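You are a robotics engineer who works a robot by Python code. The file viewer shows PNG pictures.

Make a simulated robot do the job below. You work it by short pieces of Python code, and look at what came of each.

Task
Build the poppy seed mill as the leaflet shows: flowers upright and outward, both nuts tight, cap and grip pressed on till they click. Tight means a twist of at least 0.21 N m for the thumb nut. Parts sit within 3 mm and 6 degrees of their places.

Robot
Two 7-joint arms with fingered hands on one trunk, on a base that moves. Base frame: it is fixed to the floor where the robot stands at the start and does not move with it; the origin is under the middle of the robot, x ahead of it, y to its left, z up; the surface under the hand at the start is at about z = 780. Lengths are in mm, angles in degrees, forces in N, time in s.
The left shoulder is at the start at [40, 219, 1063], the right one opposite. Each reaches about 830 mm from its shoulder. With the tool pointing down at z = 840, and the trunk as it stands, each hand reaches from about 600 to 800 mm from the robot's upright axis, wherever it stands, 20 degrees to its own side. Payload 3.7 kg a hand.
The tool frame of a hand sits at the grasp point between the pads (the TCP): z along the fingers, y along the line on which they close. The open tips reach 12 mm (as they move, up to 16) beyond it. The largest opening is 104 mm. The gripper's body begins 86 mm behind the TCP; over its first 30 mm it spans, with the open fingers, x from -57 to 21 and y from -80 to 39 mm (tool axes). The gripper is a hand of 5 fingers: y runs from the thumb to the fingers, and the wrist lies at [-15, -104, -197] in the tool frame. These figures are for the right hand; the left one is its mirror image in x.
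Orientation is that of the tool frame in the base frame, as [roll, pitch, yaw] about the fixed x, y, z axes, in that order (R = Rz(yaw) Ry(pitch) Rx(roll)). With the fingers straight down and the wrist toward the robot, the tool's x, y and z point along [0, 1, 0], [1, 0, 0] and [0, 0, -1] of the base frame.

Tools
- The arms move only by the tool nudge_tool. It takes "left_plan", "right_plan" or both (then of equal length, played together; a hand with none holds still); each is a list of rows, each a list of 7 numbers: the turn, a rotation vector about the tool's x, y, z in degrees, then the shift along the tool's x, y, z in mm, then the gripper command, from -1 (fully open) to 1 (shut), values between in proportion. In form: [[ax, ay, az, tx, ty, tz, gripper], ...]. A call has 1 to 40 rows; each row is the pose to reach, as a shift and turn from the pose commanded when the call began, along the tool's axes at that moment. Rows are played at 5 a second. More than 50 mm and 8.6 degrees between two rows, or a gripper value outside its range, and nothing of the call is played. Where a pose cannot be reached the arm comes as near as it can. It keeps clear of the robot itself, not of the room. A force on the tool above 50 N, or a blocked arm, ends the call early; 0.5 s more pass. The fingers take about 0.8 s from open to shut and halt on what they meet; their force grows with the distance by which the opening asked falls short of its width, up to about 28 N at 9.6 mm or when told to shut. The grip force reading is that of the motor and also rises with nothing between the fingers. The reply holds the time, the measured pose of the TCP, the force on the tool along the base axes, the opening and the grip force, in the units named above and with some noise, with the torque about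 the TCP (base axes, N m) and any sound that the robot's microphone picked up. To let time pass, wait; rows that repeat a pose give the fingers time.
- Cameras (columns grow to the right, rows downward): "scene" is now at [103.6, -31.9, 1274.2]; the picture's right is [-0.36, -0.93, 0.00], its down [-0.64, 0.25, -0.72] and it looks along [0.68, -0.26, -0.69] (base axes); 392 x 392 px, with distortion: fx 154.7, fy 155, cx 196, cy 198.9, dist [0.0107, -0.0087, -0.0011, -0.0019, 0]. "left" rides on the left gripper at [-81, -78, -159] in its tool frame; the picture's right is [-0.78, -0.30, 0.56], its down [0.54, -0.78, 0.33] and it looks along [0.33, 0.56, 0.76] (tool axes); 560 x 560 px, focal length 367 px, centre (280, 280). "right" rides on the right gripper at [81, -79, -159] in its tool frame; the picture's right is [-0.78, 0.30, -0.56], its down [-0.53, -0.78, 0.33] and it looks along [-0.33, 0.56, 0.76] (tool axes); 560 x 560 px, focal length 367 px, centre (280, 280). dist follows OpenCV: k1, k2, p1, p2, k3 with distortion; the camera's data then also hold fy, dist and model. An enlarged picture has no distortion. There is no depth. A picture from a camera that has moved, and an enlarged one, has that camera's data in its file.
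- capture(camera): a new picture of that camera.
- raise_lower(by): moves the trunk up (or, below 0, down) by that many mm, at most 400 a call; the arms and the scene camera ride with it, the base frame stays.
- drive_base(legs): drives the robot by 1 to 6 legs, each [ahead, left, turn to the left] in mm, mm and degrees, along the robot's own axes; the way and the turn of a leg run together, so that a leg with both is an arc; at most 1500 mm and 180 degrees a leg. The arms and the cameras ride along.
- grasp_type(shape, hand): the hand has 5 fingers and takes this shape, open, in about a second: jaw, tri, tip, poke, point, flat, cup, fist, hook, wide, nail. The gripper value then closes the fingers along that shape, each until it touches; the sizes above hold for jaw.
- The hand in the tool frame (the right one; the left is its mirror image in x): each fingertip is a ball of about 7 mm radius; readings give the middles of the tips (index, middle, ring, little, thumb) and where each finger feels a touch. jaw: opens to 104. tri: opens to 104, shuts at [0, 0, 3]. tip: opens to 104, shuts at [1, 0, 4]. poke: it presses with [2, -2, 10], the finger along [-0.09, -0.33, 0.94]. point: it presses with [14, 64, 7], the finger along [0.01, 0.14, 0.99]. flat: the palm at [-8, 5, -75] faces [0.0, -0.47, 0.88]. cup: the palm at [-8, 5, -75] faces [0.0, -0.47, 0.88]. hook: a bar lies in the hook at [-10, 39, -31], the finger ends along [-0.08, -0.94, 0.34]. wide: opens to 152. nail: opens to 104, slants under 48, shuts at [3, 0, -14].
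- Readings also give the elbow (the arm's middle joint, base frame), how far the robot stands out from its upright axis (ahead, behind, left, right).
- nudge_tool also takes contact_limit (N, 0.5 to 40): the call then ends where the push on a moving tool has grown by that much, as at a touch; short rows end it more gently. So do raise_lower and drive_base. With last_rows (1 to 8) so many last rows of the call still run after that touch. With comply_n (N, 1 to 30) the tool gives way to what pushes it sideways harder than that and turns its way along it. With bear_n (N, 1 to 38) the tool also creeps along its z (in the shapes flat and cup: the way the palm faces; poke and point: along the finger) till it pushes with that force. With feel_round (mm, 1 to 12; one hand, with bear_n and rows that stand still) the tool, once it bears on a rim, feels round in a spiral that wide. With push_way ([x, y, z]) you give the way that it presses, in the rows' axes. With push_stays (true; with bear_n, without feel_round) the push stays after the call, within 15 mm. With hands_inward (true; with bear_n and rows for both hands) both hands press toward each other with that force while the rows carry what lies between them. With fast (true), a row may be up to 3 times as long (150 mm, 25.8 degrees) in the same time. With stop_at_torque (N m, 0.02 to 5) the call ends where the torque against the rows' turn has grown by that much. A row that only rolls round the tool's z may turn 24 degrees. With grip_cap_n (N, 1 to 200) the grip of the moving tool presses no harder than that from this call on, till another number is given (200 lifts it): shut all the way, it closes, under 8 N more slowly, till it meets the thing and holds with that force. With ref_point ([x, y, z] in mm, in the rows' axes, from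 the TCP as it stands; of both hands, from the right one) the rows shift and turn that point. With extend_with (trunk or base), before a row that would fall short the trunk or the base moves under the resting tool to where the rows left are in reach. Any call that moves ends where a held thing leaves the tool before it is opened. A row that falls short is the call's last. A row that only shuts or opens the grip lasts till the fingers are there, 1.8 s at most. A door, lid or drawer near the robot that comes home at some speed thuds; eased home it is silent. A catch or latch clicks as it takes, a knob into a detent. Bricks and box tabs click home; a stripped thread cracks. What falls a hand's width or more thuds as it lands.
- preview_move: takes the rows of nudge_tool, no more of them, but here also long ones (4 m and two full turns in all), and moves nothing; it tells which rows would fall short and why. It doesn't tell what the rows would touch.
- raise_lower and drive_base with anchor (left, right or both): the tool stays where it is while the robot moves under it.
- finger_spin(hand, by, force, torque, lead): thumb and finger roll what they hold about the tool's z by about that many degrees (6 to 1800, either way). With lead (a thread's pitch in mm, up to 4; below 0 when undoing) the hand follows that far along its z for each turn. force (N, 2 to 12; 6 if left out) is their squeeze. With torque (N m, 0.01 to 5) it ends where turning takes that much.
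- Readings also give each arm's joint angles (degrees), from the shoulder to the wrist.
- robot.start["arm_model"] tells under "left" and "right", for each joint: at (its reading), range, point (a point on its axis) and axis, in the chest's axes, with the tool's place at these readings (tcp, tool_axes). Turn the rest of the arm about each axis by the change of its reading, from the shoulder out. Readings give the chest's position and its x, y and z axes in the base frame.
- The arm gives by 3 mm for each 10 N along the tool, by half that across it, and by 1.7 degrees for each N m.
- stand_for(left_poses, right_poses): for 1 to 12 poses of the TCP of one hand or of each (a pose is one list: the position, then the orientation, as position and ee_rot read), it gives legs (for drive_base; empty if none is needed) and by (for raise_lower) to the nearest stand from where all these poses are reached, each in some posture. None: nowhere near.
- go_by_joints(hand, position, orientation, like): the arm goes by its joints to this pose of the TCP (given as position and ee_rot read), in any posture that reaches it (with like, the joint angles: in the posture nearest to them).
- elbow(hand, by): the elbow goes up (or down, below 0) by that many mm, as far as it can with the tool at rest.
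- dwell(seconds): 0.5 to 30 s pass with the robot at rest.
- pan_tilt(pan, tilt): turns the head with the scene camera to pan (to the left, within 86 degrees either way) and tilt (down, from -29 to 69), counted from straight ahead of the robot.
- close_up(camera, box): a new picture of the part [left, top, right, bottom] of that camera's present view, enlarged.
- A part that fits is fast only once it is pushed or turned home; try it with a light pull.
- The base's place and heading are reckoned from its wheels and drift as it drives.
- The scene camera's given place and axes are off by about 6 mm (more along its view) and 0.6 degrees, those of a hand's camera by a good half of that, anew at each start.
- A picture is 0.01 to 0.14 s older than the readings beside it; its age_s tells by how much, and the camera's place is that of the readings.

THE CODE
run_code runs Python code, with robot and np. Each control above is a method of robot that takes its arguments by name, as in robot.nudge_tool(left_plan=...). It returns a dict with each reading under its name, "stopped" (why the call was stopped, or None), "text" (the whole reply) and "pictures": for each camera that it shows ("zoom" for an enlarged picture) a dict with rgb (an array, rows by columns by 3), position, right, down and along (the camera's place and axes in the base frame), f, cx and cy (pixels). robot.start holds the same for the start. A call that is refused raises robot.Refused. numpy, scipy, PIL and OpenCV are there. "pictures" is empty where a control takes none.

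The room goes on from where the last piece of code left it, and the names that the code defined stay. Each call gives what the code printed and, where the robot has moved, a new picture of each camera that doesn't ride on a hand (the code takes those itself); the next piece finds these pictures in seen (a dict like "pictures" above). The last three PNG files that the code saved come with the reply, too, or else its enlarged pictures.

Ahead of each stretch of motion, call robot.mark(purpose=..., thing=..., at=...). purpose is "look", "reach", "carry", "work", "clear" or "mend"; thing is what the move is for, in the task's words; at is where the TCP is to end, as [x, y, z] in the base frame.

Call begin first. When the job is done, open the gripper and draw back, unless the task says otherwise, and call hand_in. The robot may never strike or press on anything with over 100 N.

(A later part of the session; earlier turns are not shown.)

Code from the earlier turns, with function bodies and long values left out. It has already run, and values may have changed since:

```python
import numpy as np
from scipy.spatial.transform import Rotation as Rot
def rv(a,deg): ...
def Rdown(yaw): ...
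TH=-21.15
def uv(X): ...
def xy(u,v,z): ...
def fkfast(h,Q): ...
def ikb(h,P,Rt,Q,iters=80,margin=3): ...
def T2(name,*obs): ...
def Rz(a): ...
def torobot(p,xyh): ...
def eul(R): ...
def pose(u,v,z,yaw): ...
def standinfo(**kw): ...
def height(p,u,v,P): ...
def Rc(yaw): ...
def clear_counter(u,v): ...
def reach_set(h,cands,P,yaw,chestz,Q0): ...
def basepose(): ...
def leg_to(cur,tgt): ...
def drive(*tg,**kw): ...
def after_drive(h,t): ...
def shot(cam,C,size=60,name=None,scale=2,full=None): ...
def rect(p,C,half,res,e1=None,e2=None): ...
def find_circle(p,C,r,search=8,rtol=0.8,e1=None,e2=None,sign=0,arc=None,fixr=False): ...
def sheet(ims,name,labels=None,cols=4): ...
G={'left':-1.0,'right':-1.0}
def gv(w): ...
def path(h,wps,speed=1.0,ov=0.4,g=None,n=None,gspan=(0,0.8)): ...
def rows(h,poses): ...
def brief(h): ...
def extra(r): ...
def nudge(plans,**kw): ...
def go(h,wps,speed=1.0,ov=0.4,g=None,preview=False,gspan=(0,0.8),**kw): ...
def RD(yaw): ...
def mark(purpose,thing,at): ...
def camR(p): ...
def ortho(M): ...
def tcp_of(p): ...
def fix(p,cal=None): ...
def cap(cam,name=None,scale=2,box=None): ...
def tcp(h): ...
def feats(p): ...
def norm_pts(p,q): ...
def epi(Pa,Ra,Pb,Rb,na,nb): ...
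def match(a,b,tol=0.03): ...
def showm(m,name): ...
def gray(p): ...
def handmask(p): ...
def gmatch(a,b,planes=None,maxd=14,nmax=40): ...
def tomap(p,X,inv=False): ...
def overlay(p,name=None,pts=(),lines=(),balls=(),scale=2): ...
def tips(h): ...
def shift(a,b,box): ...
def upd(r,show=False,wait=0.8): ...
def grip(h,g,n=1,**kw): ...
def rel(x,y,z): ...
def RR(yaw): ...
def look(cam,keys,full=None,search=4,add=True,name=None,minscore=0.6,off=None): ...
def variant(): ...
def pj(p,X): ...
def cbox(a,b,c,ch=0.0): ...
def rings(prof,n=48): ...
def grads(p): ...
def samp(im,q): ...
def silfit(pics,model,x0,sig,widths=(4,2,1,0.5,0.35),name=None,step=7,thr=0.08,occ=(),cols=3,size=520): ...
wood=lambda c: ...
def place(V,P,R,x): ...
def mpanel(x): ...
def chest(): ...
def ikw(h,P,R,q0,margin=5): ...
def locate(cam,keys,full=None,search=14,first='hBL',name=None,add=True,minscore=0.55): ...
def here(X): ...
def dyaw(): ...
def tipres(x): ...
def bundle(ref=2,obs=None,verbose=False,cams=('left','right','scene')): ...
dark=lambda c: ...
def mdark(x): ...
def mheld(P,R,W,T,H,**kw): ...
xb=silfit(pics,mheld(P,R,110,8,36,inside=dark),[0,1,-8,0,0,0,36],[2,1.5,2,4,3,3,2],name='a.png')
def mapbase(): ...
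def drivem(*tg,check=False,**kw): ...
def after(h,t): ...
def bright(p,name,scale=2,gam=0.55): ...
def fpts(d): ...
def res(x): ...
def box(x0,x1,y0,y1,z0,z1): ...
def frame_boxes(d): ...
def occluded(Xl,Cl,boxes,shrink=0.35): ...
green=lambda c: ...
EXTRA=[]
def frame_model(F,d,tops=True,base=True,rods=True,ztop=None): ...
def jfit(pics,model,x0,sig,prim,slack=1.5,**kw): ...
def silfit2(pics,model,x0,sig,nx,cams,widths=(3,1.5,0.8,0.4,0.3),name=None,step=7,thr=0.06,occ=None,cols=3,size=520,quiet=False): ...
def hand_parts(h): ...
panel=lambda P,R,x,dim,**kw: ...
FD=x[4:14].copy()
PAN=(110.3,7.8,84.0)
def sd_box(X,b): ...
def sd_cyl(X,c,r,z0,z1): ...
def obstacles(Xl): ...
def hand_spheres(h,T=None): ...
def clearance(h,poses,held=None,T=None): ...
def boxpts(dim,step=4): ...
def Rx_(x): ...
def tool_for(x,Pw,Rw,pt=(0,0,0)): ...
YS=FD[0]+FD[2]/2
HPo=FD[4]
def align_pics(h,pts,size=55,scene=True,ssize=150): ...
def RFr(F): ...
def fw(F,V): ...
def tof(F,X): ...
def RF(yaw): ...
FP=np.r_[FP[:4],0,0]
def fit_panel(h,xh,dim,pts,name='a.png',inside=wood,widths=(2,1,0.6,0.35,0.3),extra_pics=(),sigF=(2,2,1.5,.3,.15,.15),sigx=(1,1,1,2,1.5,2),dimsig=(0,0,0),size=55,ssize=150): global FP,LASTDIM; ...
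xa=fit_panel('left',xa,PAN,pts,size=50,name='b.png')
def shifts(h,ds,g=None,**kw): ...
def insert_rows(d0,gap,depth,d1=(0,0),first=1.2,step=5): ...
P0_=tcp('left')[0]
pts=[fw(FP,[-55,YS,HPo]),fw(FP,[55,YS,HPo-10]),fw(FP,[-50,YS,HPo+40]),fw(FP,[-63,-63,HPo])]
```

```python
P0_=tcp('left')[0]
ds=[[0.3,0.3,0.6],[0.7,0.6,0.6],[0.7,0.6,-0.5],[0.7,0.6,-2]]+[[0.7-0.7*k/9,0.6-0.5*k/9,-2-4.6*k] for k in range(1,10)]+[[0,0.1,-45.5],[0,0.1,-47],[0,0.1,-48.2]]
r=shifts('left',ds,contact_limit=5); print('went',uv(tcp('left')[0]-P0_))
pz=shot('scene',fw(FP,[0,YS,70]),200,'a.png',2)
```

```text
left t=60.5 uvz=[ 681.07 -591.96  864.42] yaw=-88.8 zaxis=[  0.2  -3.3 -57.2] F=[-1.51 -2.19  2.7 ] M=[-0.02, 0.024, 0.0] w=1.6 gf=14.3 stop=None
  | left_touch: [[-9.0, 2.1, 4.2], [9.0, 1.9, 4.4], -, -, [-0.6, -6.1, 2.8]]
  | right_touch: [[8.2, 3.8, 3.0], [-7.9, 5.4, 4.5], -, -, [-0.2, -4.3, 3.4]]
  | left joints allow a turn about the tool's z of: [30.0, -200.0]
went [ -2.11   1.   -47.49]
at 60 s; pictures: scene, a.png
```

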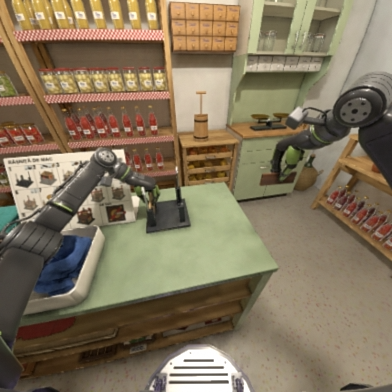

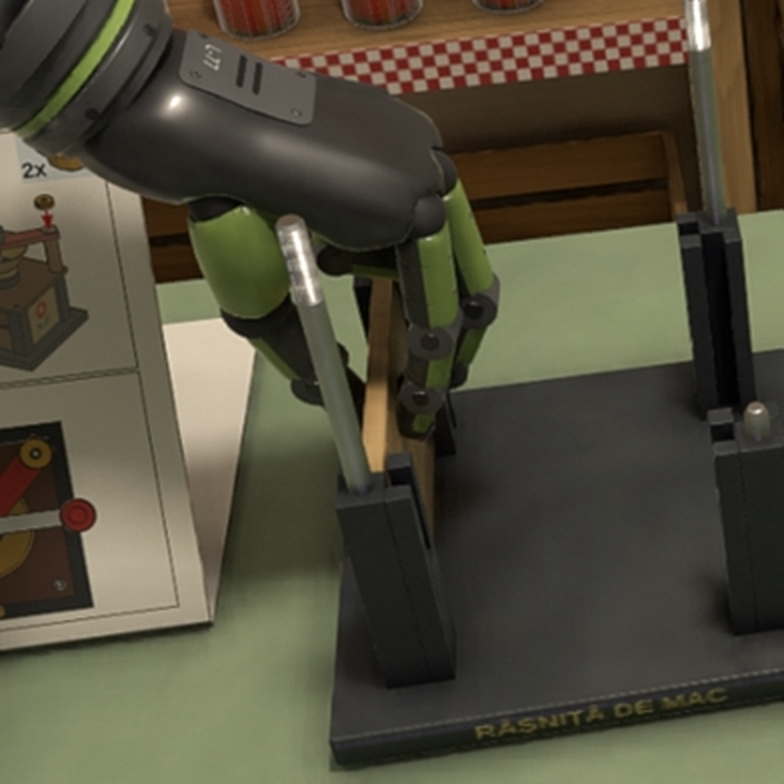

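```python
def go2(pl,pr,delay=(0,0),preview=False,**kw):
    out={}
    for h,ps,d in (('left',pl,delay[0]),('right',pr,delay[1])):
        P,R=tcp(h); out[h]=[(P,R,G[h])]*d+list(ps)
    n=max(len(v) for v in out.values())
    for h in out: out[h]=rows(h,out[h]+[out[h][-1]]*(n-len(out[h])))
    if preview: print(n,robot.preview_move(left_plan=out['left'],right_plan=out['right'])['text'].split('\n')[0]); return
    return nudge(out,**kw)
def release(h,w,**kw):
    mark('clear',kw.pop('thing','part'),tcp(h)[0]); return nudge({h:[[0,0,0,0,0,0,gv(w)]]},**kw)
STR=(110.3,7.8,36.6)
release('left',30,thing='flower panel')
P,R=tcp('left')
pl=path('left',[(P+[0,0,150],R,0.8,0.3),(rel(470,300,1060),RR(-25))],g=gv(44))
heldb=place(boxpts(STR)+[0,0,STR[2]/2],np.zeros(3),np.eye(3),xb)
w1=tool_for(xb[:6],fw(FP,[-YS-8,-25,HPo+60]),RF(0),(0,0,STR[2])); w2=tool_for(xb[:6],fw(FP,[-YS,-5,HPo+16]),RF(0),(0,0,STR[2]))
pr=path('right',[(w1[0],w1[1],0.9,0.4),(w2[0],w2[1],0.5)])
clearance('left',pl); clearance('right',pr,heldb); print(len(pl),len(pr)); go2(pl,pr,(0,6),preview=True)
```

```text
left t=62.0 uvz=[ 681.14 -591.82  862.7 ] yaw=-88.7 zaxis=[  0.2  -3.2 -57.2] F=[-0.62 -0.35  0.  ] M=[-0.006, -0.013, -0.02] w=29.8 gf=0.0 stop=None
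  | left_mean force: [-0.25, -0.15, 1.0]
  | right_mean force: [0.01, 0.0, 0.02]
  | right_touch: [[9.9, 4.2, 3.2], [-8.8, 5.2, 3.8], -, -, [0.2, -3.2, 2.9]]
  | left joints allow a turn about the tool's z of: [30.0, -200.0]
clearance {('hand', 'rodFL'): (33.1, 2), ('hand', 'posts'): (18.4, 1), ('hand', 'leaflet'): (38.4, 1)}
clearance {('part', 'rodFL'): (9.1, 17), ('part', 'posts'): (5.7, 17)}
16 17
23 every row is in reach
at 62 s; pictures: scene
```

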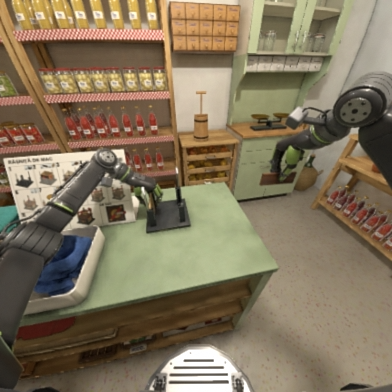

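```python
mark('carry','dark front strip',w2[0])
go2(pl,pr,(0,5))
EXTRA[:]=[box(-55.2,55.2,56.2,64,0,84)]
pts=[fw(FP,[-YS,55,HPo+10]),fw(FP,[-YS,-55,HPo+5]),fw(FP,[-YS,10,HPo+30]),fw(FP,[63,63,HPo]),fw(FP,[-85,85,0])]
xb=fit_panel('right',xb[:6],STR,pts,size=60,inside=dark,sigF=(3,3,2,.5,.15,.15),sigx=(1,1.5,1,3,2,3),dimsig=(0,0,.5),widths=(3,2,1,.6,.35,.3))
```

```text
left t=67.5 uvz=[ 580.51 -465.67 1059.81] yaw=-35.9 zaxis=[  0.2   0.3 -57.3] F=[-0.24 -0.2   0.6 ] M=[-0.017, 0.015, 0.0] w=43.3 gf=0.2 stop=None
right t=67.5 uvz=[ 619.64 -655.28  925.54] yaw=-2.2 zaxis=[  4.9  -2.  -57.1] F=[-0.17  0.15  0.3 ] M=[-0.004, 0.009, -0.01] w=4.1 gf=14.3 stop=None
  | right_touch: [[8.9, 3.5, 2.9], [-9.1, 5.0, 3.8], -, -, [-0.8, -2.6, 3.2]]
  | left joints allow a turn about the tool's z of: [90.0, -150.0]
  | right joints allow a turn about the tool's z of: [50.0, -100.0]
fit n=1250 med=0.48 x [ 683.61 -652.38  796.2     0.28    0.16   -0.03   -1.42    1.93  -10.      4.04    3.49   -1.22  110.3     7.8    36.38] off [array([-3.02,  1.13, -0.65])] 
   sd [0.02 0.01 0.02 0.01 0.01 0.01 0.05 0.14 0.23 0.22 0.13 0.09 0.   0.   0.2 ]
bottom ends [-63.58 -57.77 101.74] [-61.15  52.47 104.65] top ends [-64.17 -58.71 138.1 ] [-61.74  51.52 141.01]
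at 68 s; pictures: scene, a.png
```

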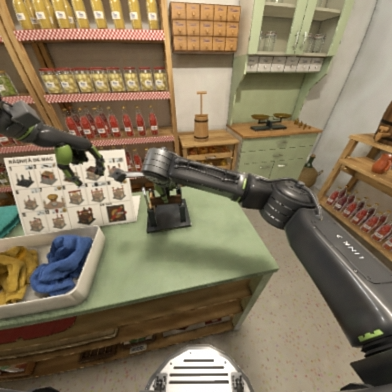

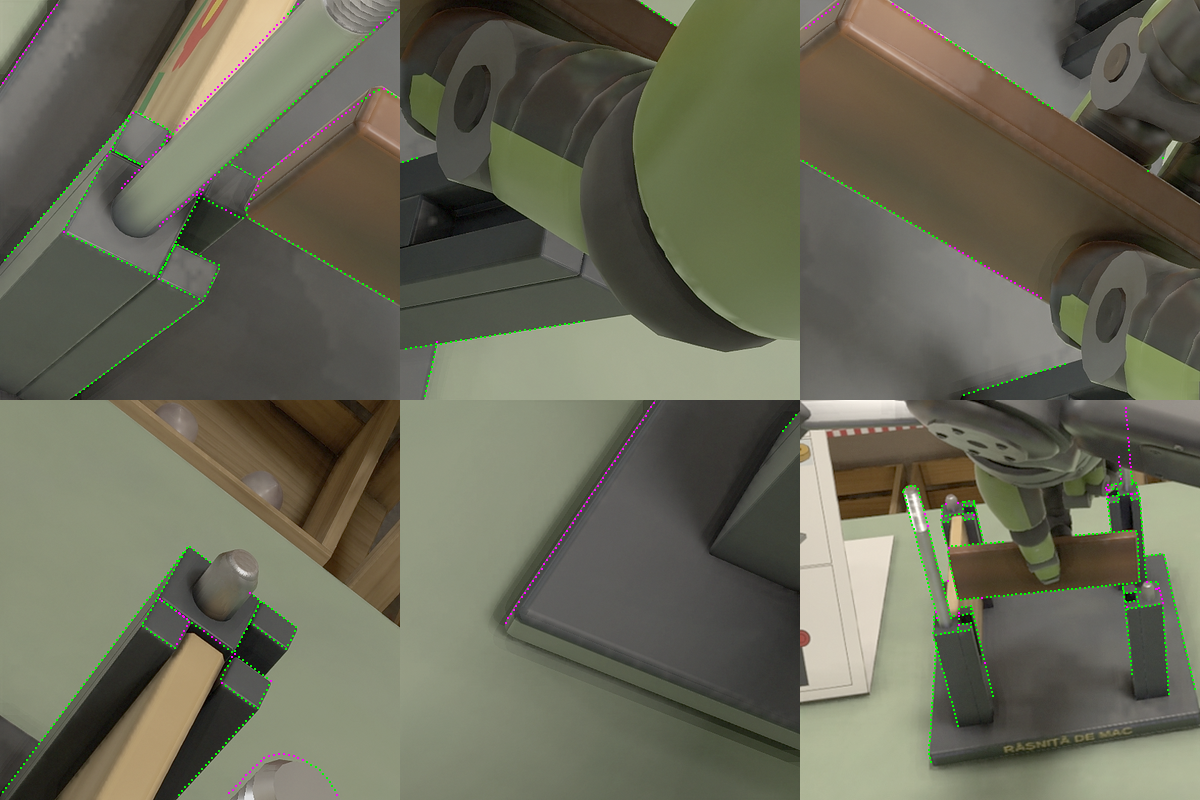

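```python
_fm=frame_model
def frame_model(F,d,**kw):
    out=_fm(F,d,**kw); a,c,s,j,Hp,B,Tb,Hr,Hn,Hs=d; m=a+c/2
    for sx in (1,-1):
        out.append(dict(V=fw(F,rings([(2.8,Hr)],24)+[sx*m,-sx*m,0]),kind='loop',skip=('scene',),w=1.5))
    return out
def fit_panel(h,xh,dim,pts,name='a.png',inside=wood,widths=(2,1,0.6,0.35,0.3),extra_pics=(),sigF=(2,2,1.5,.3,.15,.15),sigx=(1,1,1,2,1.5,2),dimsig=(0,0,0),size=55,ssize=150,out=400):
    global FP,LASTDIM
    P,R=tcp(h); HP=hand_parts(h); pics=align_pics(h,pts,size,ssize=ssize)+list(extra_pics); kw=dict(inside=inside) if inside else {}
    x=jfit(pics,lambda x:frame_model(x[:6],FD)+[panel(P,R,x[6:12],x[12:15],**kw)]+HP,np.r_[FP[:4],0,0,xh,dim],np.r_[sigF,sigx,dimsig],h,name=name,widths=widths,size=out,cols=3)
    FP=x[:6].copy(); xh=x[6:12].copy(); dim=LASTDIM=x[12:15]
    c=tof(FP,place(np.array([[s*dim[0]/2,0,z] for z in (dim[2],0) for s in (-1,1)]),P,R,xh)); print('bottom ends',c[0],c[1],'top ends',c[2],c[3])
    return xh
pts=[fw(FP,[-YS,50,HPo+20]),fw(FP,[-YS,10,HPo+30]),fw(FP,[-63,63,175]),fw(FP,[63,63,HPo]),fw(FP,[-YS,-25,HPo+30])]
xb=fit_panel('right',xb[:6],STR,pts,size=55,inside=None,sigF=(3,3,2,.5,.3,.3),sigx=(1,1.5,1,3,2,3),dimsig=(0.3,0.2,.5),widths=(1.5,1,.6,.35,.3),out=540)
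```

```text
fit n=1648 med=0.45 x [ 683.7  -652.54  796.11    0.36    0.22   -0.05   -1.28    2.05   -9.9     4.41    3.15   -0.91  110.94    7.62   36.58] off [array([-3.06,  1.29, -0.43])] 
   sd [0.02 0.01 0.02 0.01 0.01 0.01 0.06 0.13 0.21 0.24 0.09 0.06 0.12 0.08 0.18]
bottom ends [-64.16 -57.89 101.92] [-60.92  52.98 104.1 ] top ends [-64.5  -58.6  138.48] [-61.26  52.27 140.67]
at 68 s; pictures: a.png
```

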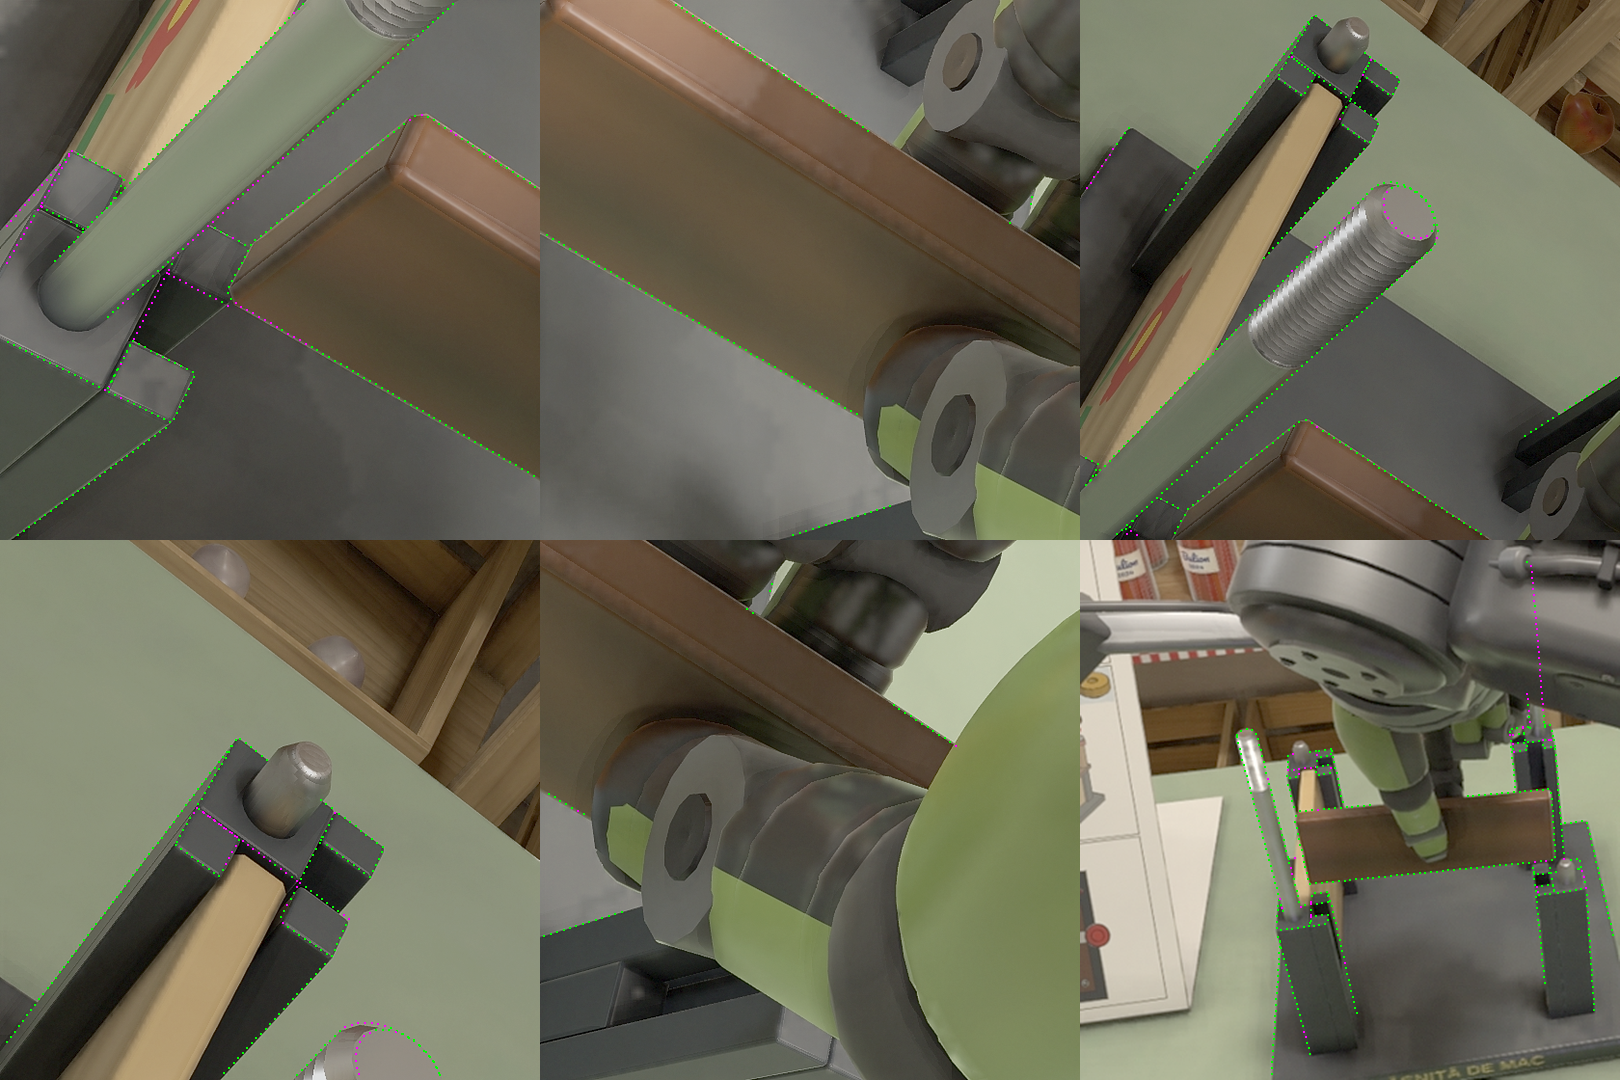

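```python
STR=(110.7,7.7,36.5)
w=tool_for(xb,fw(FP,[-YS,0,HPo+14]),RF(0),(0,0,STR[2])); w2=tool_for(xb,fw(FP,[-YS,0,HPo+3]),RF(0),(0,0,STR[2]))
go('right',[w,w2],speed=0.3,ov=0.2)
pts=[fw(FP,[-YS,50,HPo+10]),fw(FP,[-YS,10,HPo+20]),fw(FP,[-63,63,175]),fw(FP,[63,63,HPo])]
ex=[shot('left',fw(FP,[-YS,30,HPo+10]),100),shot('left',fw(FP,[-YS,-45,HPo+10]),90)]
xb=fit_panel('right',xb[:6],STR,pts,size=55,inside=None,sigF=(2,2,2,.3,.2,.2),sigx=(1,1,1,2,2,2),widths=(2.5,1.5,1,.6,.35,.3),out=500,extra_pics=ex)
```

```text
right t=68.7 uvz=[ 623.62 -649.13  909.96] yaw=-0.3 zaxis=[  4.3  -2.8 -57.1] F=[-0.61  0.19 -0.3 ] M=[-0.006, -0.013, 0.0] w=4.1 gf=13.4 stop=None
  | right_touch: [[8.6, 4.1, 3.3], [-8.7, 4.8, 3.8], -, -, [0.5, -3.1, 3.6]]
  | right joints allow a turn about the tool's z of: [50.0, -100.0]
fit n=1770 med=0.51 x [ 684.28 -649.81  795.57    0.48    0.2    -0.06   -1.05    2.17   -9.86    4.61    3.11   -1.09  110.7     7.7    36.5 ] off [array([-2.04, -2.09, -1.04]), array([-3.02, -1.16, -0.25])] 
   sd [0.02 0.01 0.02 0.01 0.01 0.01 0.03 0.09 0.15 0.05 0.07 0.05 0.   0.   0.  ]
bottom ends [-59.25 -54.57  87.91] [-59.59  56.13  88.06] top ends [-59.03 -54.61 124.41] [-59.37  56.09 124.56]
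at 69 s; pictures: scene, a.png
```

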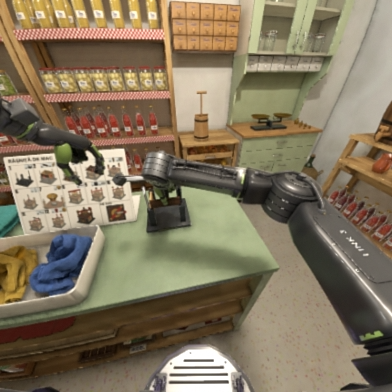

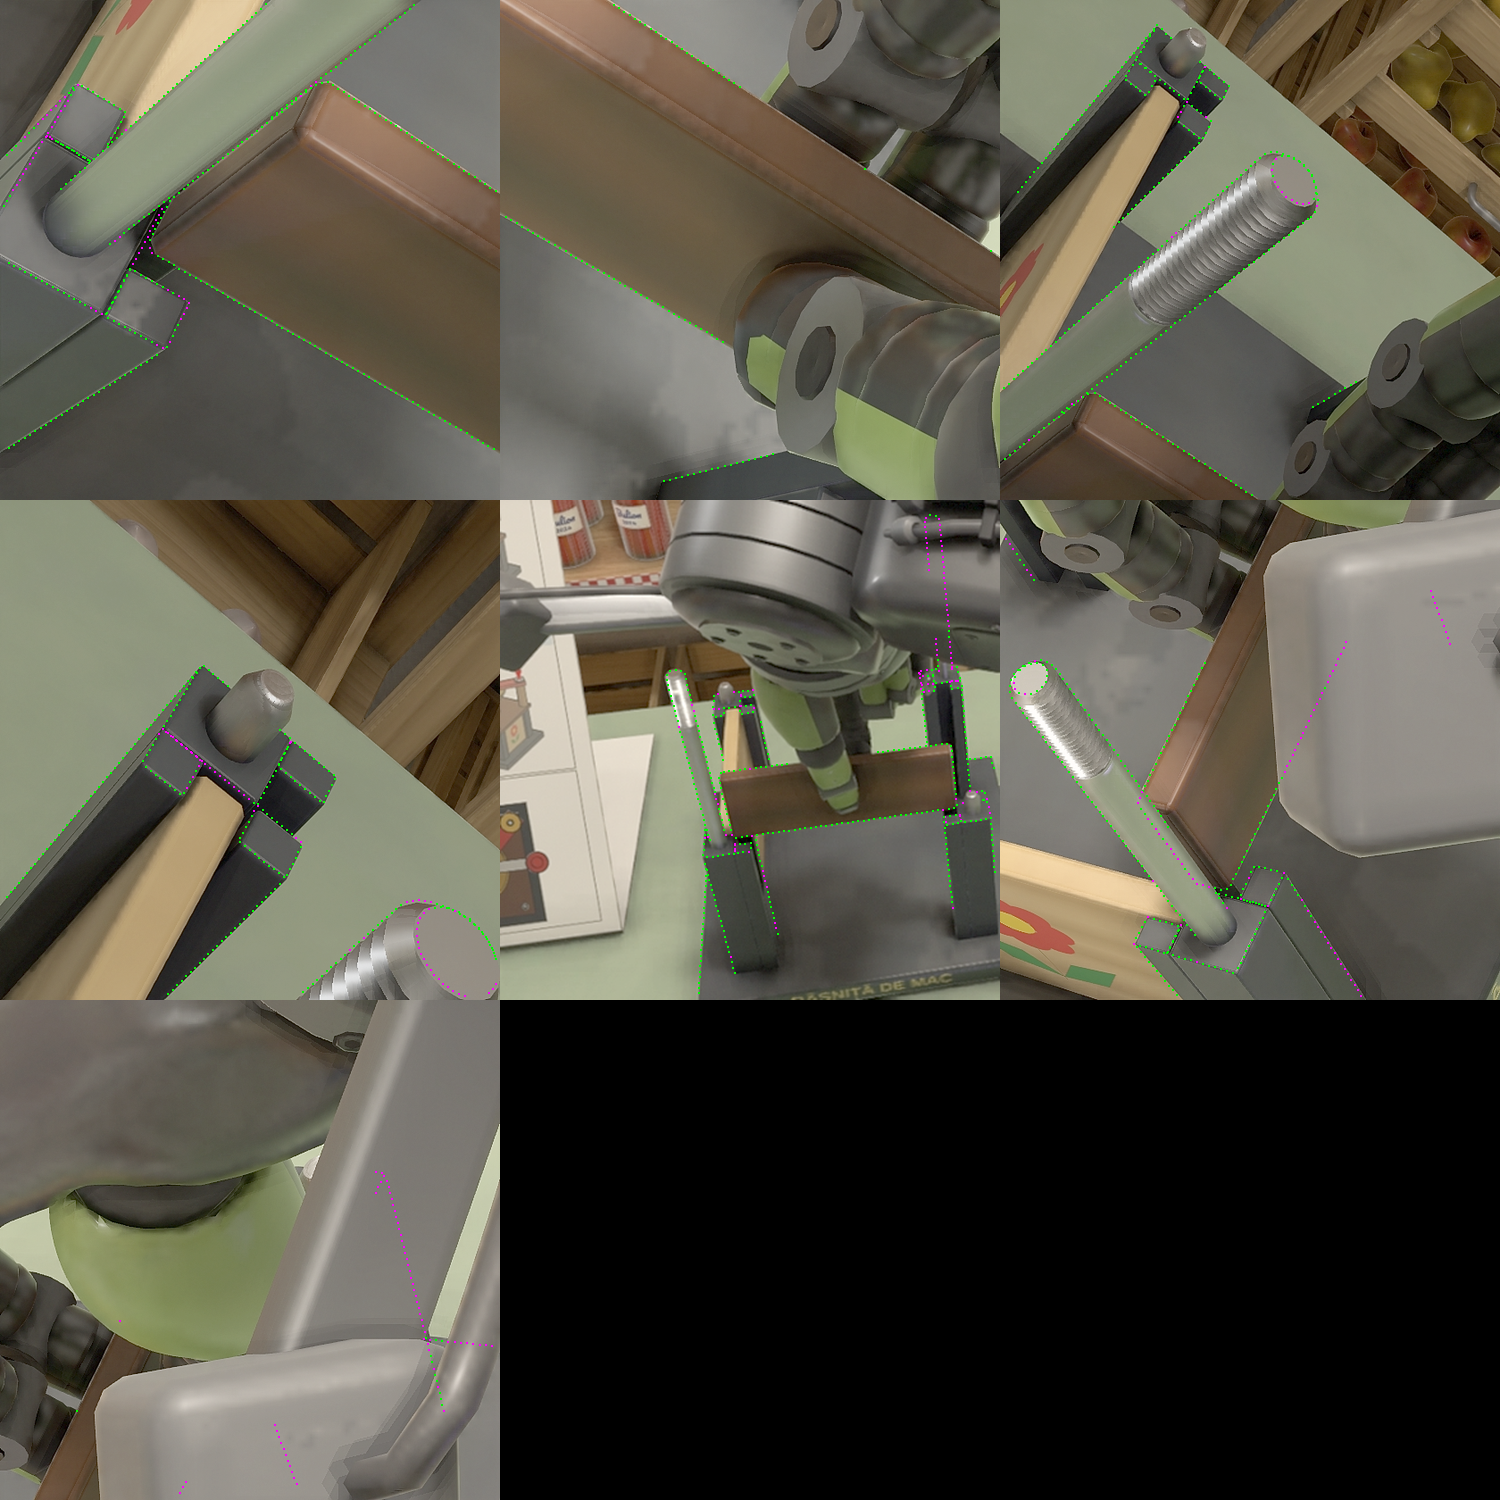

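```python
P0_=tcp('right')[0]; mark('carry','dark front strip',P0_-[0,0,41])
r=shifts('right',insert_rows((-0.7,-0.6),3,41.5),contact_limit=4); print('went',uv(tcp('right')[0]-P0_))
pz=shot('scene',fw(FP,[-YS,0,70]),200,'a.png',2)
```

```text
right t=71.2 uvz=[ 622.16 -652.91  900.3 ] yaw=-0.4 zaxis=[  4.3  -3.  -57.1] F=[ 0.01  0.54 -0.7 ] M=[-0.045, 0.004, -0.01] w=4.2 gf=13.8 stop=stopped in row 10 (right hand): the force on the tool changed by as much as was asked; the commanded pose now lies on the row's line, as far along as the tool got
  | right_touch: [[9.2, 4.7, 3.0], [-9.4, 6.0, 3.7], -, -, [-0.4, -2.6, 3.1]]
  | right joints allow a turn about the tool's z of: [50.0, -100.0]
  | stopped in row 10 (right hand): the force on the tool changed by as much as was asked; the commanded pose now lies on the row's line, as far along as the tool got
went [-1.46 -3.77 -9.66]
at 71 s; pictures: scene, a.png
```

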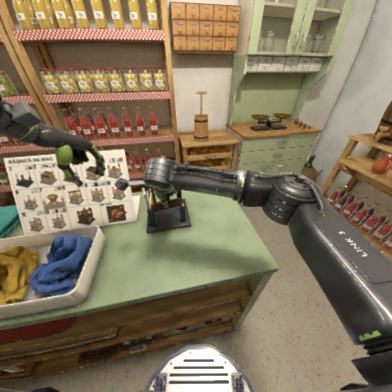

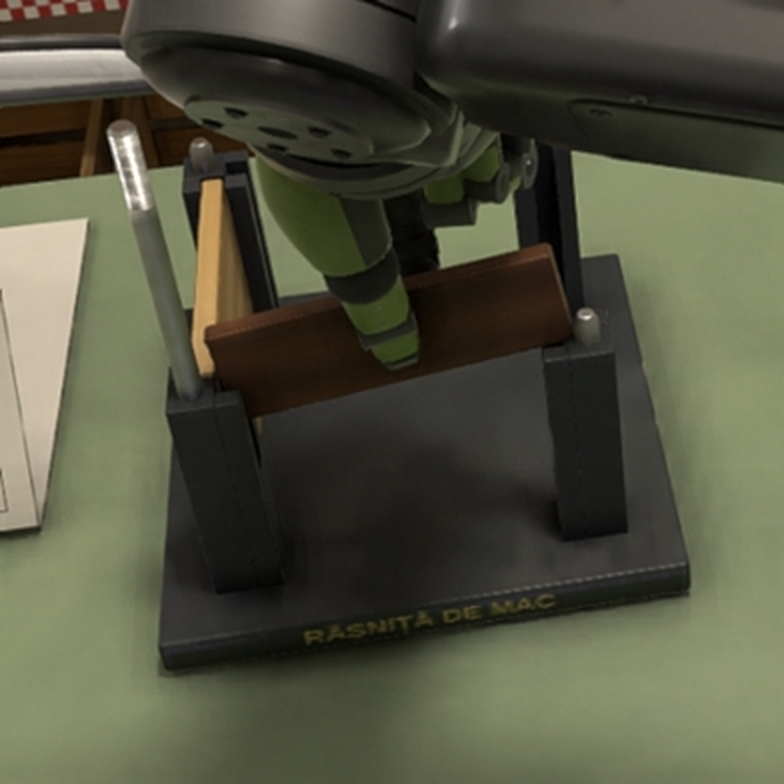

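```python
pts=[fw(FP,[-YS,50,HPo]),fw(FP,[-YS,10,HPo+15]),fw(FP,[-63,63,175]),fw(FP,[63,63,HPo])]
xt=xb.copy(); xt[4]+=7
zs=shot('scene',fw(FP,[-YS,-50,HPo]),60); bright(zs,'b.png',3)
xb2=fit_panel('right',xt,STR,pts,size=55,inside=None,sigF=(3,3,2,.3,.2,.2),sigx=(2,1,2,3,5,2),widths=(4,2.5,1.5,1,.6,.35,.3),out=500)
```

```text
fit n=1342 med=0.41 x [ 683.84 -651.64  796.07    0.38    0.12   -0.1     3.97    1.96  -10.44    3.71   -4.46   -1.68  110.7     7.7    36.5 ] off [array([-2.87,  0.68, -0.66])] 
   sd [0.02 0.01 0.02 0.01 0.01 0.01 0.05 0.13 0.23 0.07 0.08 0.06 0.   0.   0.  ]
bottom ends [-59.66 -55.99  85.81] [-60.53  53.74  71.17] top ends [-59.95 -51.16 121.99] [-60.82  58.56 107.34]
at 71 s; pictures: b.png, a.png
```

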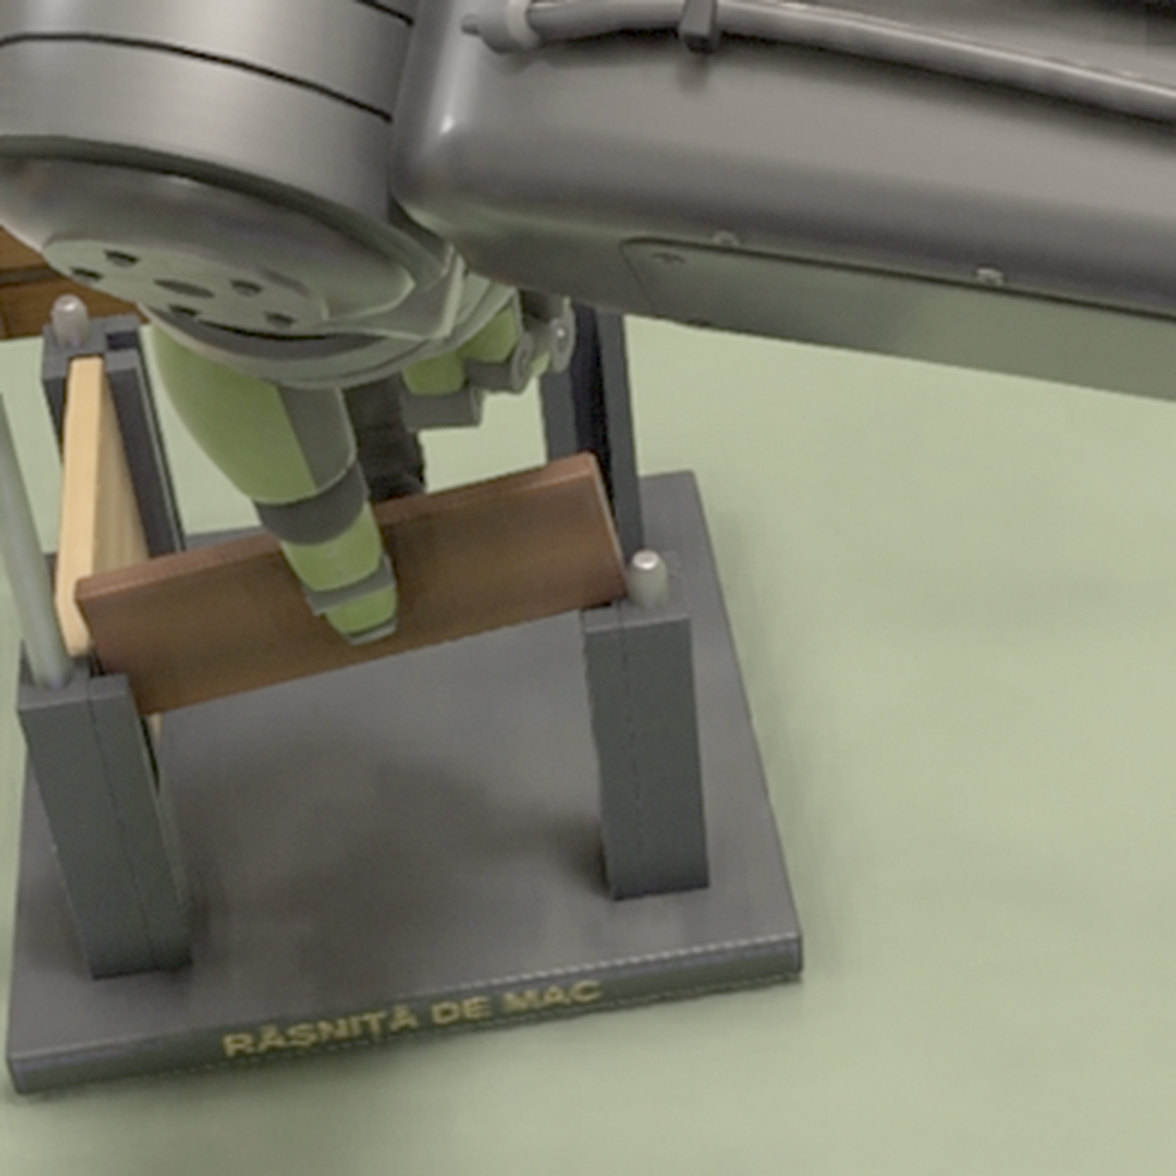

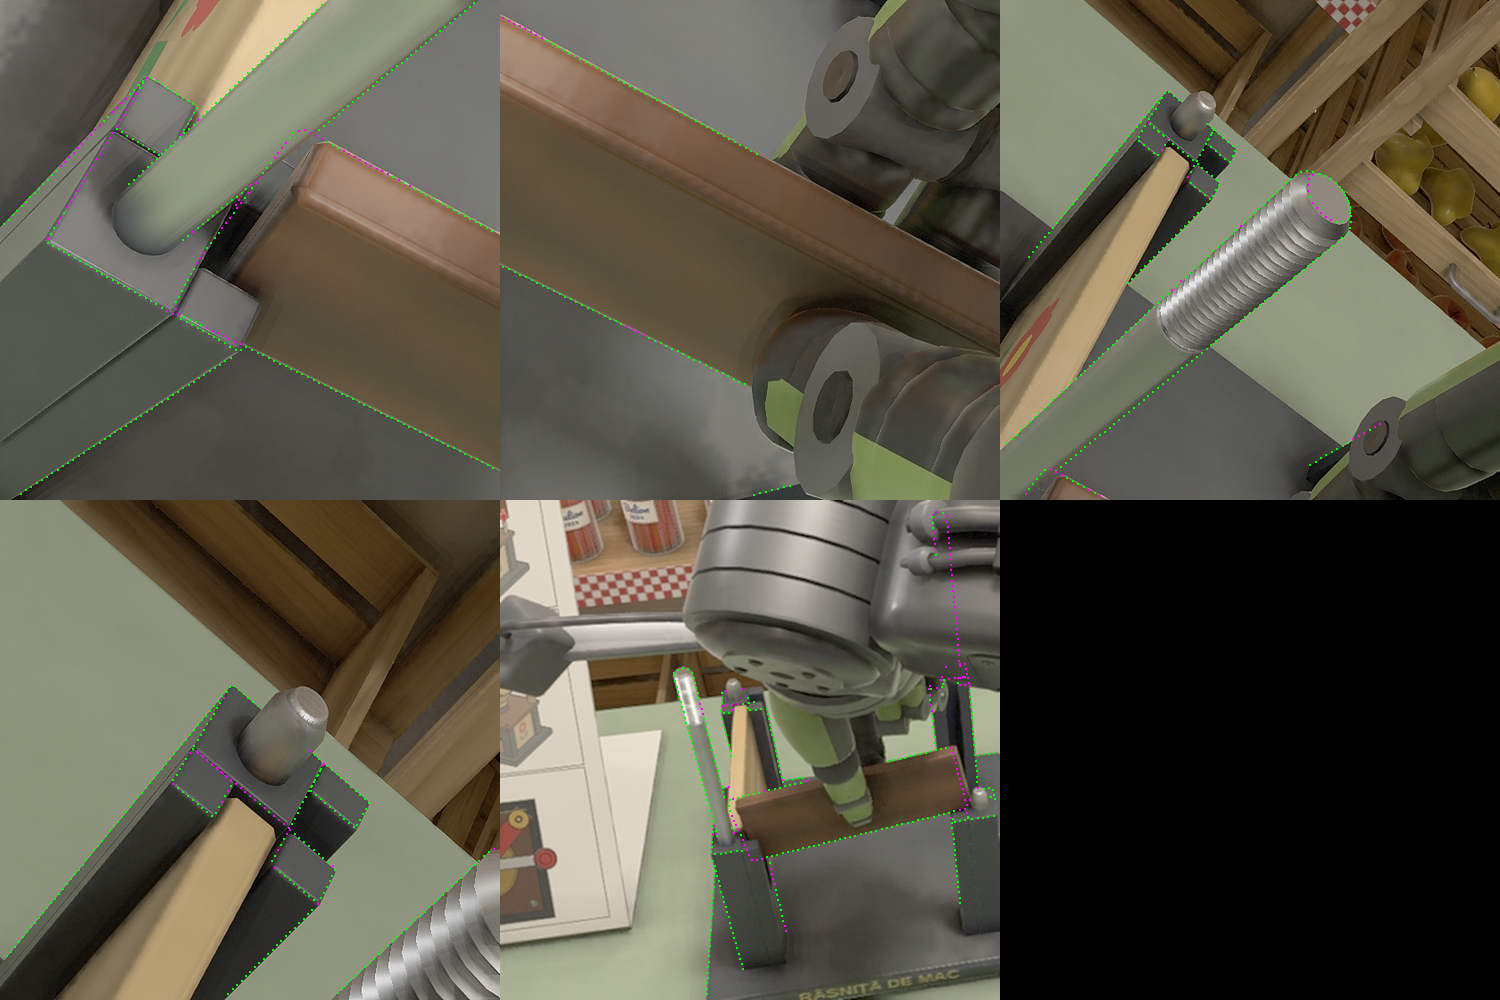

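```python
xt=xb2.copy(); xt[0]-=3
xb2=fit_panel('right',xt,STR,pts,size=55,inside=None,sigF=(1,1,1,.3,.2,.2),sigx=(2,1,2,3,5,2),widths=(1.5,1,.6,.35,.3),out=400)
```

```text
fit n=1413 med=0.46 x [ 683.8  -651.62  796.06    0.36    0.14   -0.11    1.37    2.3   -10.15    3.87   -4.57   -1.59  110.7     7.7    36.5 ] off [array([-2.53,  0.67, -0.72])] 
   sd [0.02 0.01 0.02 0.01 0.01 0.01 0.04 0.12 0.21 0.07 0.1  0.06 0.   0.   0.  ]
bottom ends [-59.47 -58.7   85.84] [-60.21  50.99  70.94] top ends [-59.66 -53.78 122.  ] [-60.4   55.91 107.1 ]
at 71 s; pictures: a.png
```

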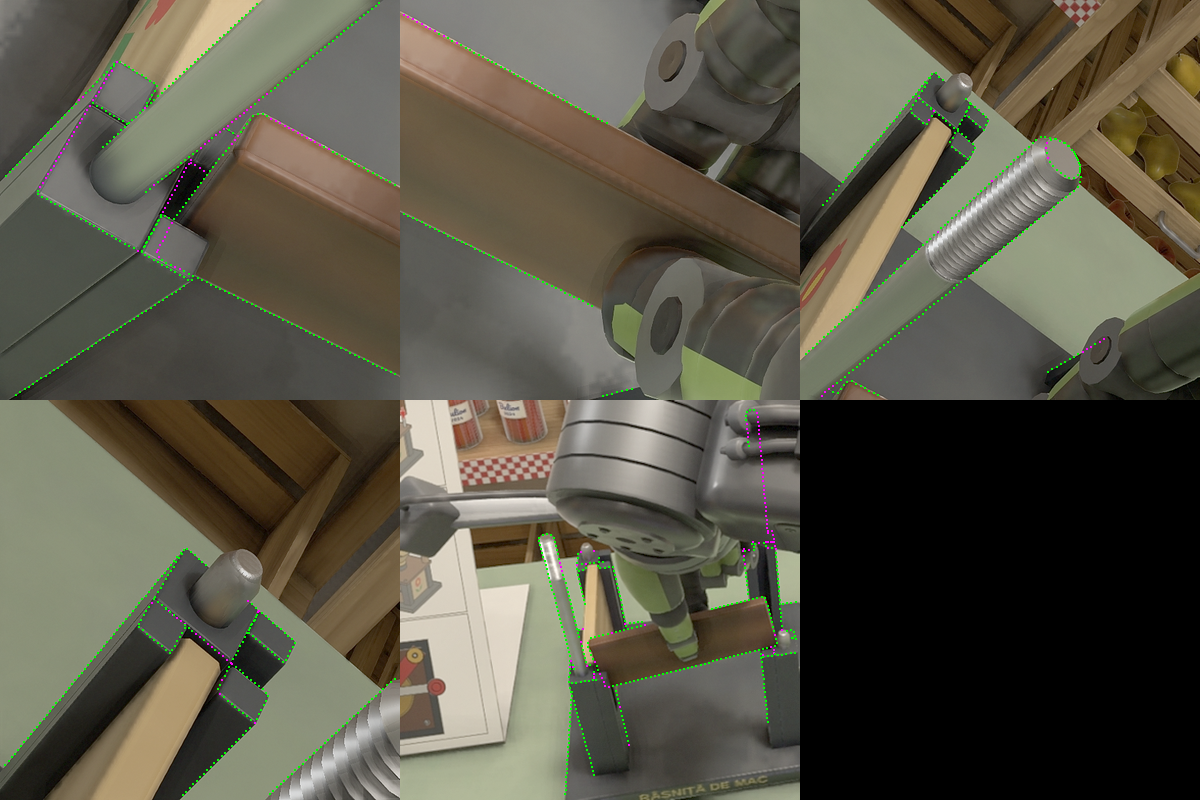

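```python
xb=xb2
def strip_at(y,z,phi): return tool_for(xb,fw(FP,[-YS,y,z]),RFr(FP)@rv([1,0,0],-phi)@Rdown(0),(0,0,STR[2]))
w=strip_at(0.1,83.9,3)
mark('mend','dark front strip',w[0])
go('right',[w],speed=0.2,contact_limit=5)
xb=fit_panel('right',xb,STR,pts,size=55,inside=None,sigF=(2,2,2,.3,.2,.2),sigx=(1,1,1,2,2,2),widths=(2.5,1.5,1,.6,.35,.3),out=400)
```

```text
right t=72.5 uvz=[ 622.05 -650.71  906.66] yaw=-1.2 zaxis=[  3.7   1.6 -57.2] F=[ 0.29 -0.75 -0.2 ] M=[-0.042, 0.026, 0.04] w=4.1 gf=13.8 stop=None
  | right_touch: [[8.9, 4.9, 3.2], [-9.5, 5.0, 3.8], -, -, [0.6, -2.5, 2.9]]
  | right joints allow a turn about the tool's z of: [60.0, -100.0]
fit n=1440 med=0.50 x [ 683.02 -651.68  795.86    0.44    0.3    -0.      1.42    2.21  -10.62    4.36   -4.63   -1.76  110.7     7.7    36.5 ] off [array([-2.25,  0.7 , -0.31])] 
   sd [0.02 0.01 0.02 0.01 0.01 0.01 0.04 0.12 0.2  0.07 0.08 0.06 0.   0.   0.  ]
bottom ends [-59.73 -54.64  88.28] [-59.95  55.88  81.98] top ends [-59.3  -52.56 124.72] [-59.53  57.96 118.41]
at 73 s; pictures: scene, a.png
```

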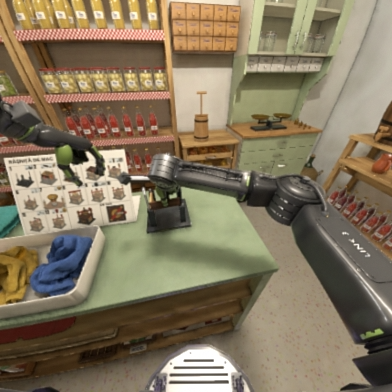

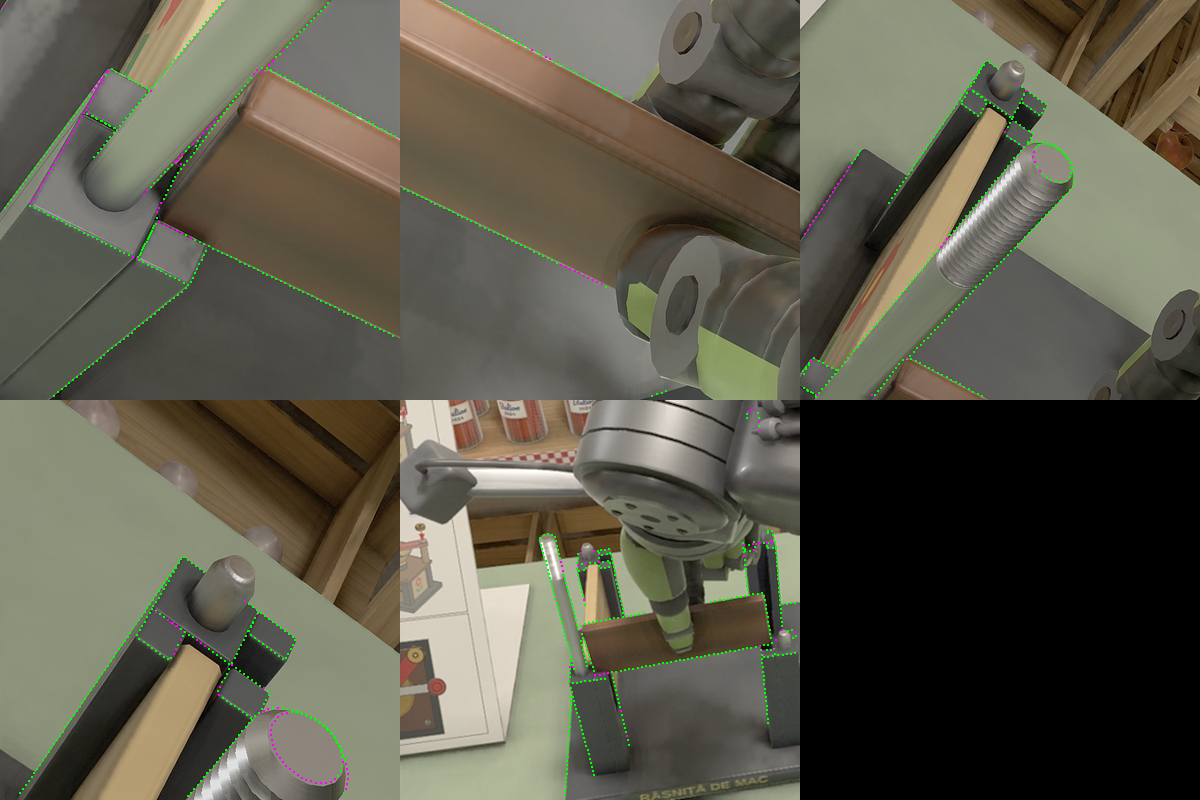

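```python
w=tool_for(xb,fw(FP,[-YS-0.15,0.45,81.2]),RFr(FP)@rv([0,0,1],-0.2)@Rdown(0),(0,0,STR[2]))
go('right',[w],speed=0.12,contact_limit=3)
xb=fit_panel('right',xb,STR,pts,size=55,inside=None,sigF=(2,2,2,.3,.2,.2),sigx=(1,1,1,2,2,2),widths=(2.5,1.5,1,.6,.35,.3),out=400)
```

```text
right t=74.0 uvz=[ 620.64 -652.11  901.52] yaw=-1.9 zaxis=[  4.7   5.  -56.9] F=[ 0.35 -0.08 -0.8 ] M=[-0.002, -0.022, 0.03] w=4.1 gf=13.8 stop=None
  | right_touch: [[8.9, 5.1, 2.8], [-8.3, 4.8, 4.3], -, -, [-0.2, -2.8, 2.6]]
  | right joints allow a turn about the tool's z of: [60.0, -110.0]
fit n=1285 med=0.44 x [ 683.07 -651.62  795.1     0.4     0.22   -0.09    1.4     2.09  -10.93    4.19   -4.36   -1.75  110.7     7.7    36.5 ] off [array([-1.81,  0.62,  0.15])] 
   sd [0.03 0.01 0.03 0.01 0.01 0.01 0.04 0.13 0.22 0.08 0.08 0.05 0.   0.   0.  ]
bottom ends [-61.25 -54.61  80.71] [-60.62  56.08  81.59] top ends [-61.47 -54.9  117.21] [-60.84  55.8  118.09]
at 74 s; pictures: scene, a.png
```

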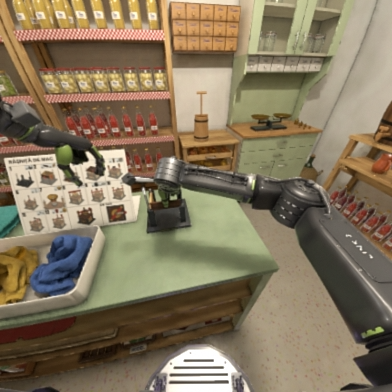

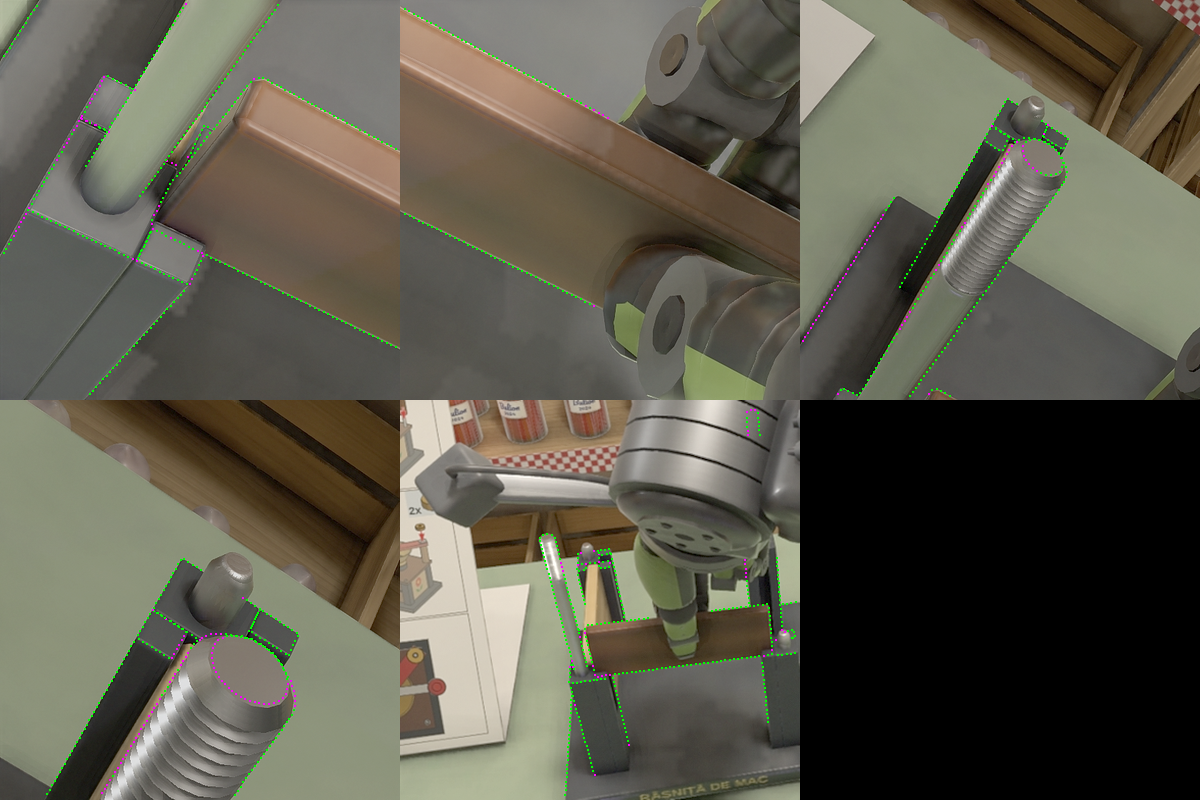

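```python
P0_=tcp('right')[0]; mark('carry','dark front strip',P0_-[0,0,34])
r=shifts('right',[[0.1,-0.2,-2],[0.2,-0.3,-6]]+[[0.3,-0.3,-z] for z in (11,16,21,26,30,32,33.5,34.5)],contact_limit=4); print('went',uv(tcp('right')[0]-P0_))
pz=shot('scene',fw(FP,[-YS,0,70]),160,'a.png',2)
```

```text
right t=76.2 uvz=[ 621.39 -652.46  872.78] yaw=-1.8 zaxis=[  4.5   4.9 -56.9] F=[-1.37  0.76 -0.2 ] M=[-0.007, 0.019, 0.0] w=4.1 gf=14.0 stop=stopped in row 8 (right hand): the force on the tool changed by as much as was asked; the commanded pose now lies on the row's line, as far along as the tool got
  | right_touch: [[8.9, 4.7, 3.1], [-8.8, 4.6, 3.3], -, -, [0.0, -3.6, 3.3]]
  | right joints allow a turn about the tool's z of: [60.0, -110.0]
  | stopped in row 8 (right hand): the force on the tool changed by as much as was asked; the commanded pose now lies on the row's line, as far along as the tool got
went [  0.75  -0.36 -28.74]
at 76 s; pictures: scene, a.png
```

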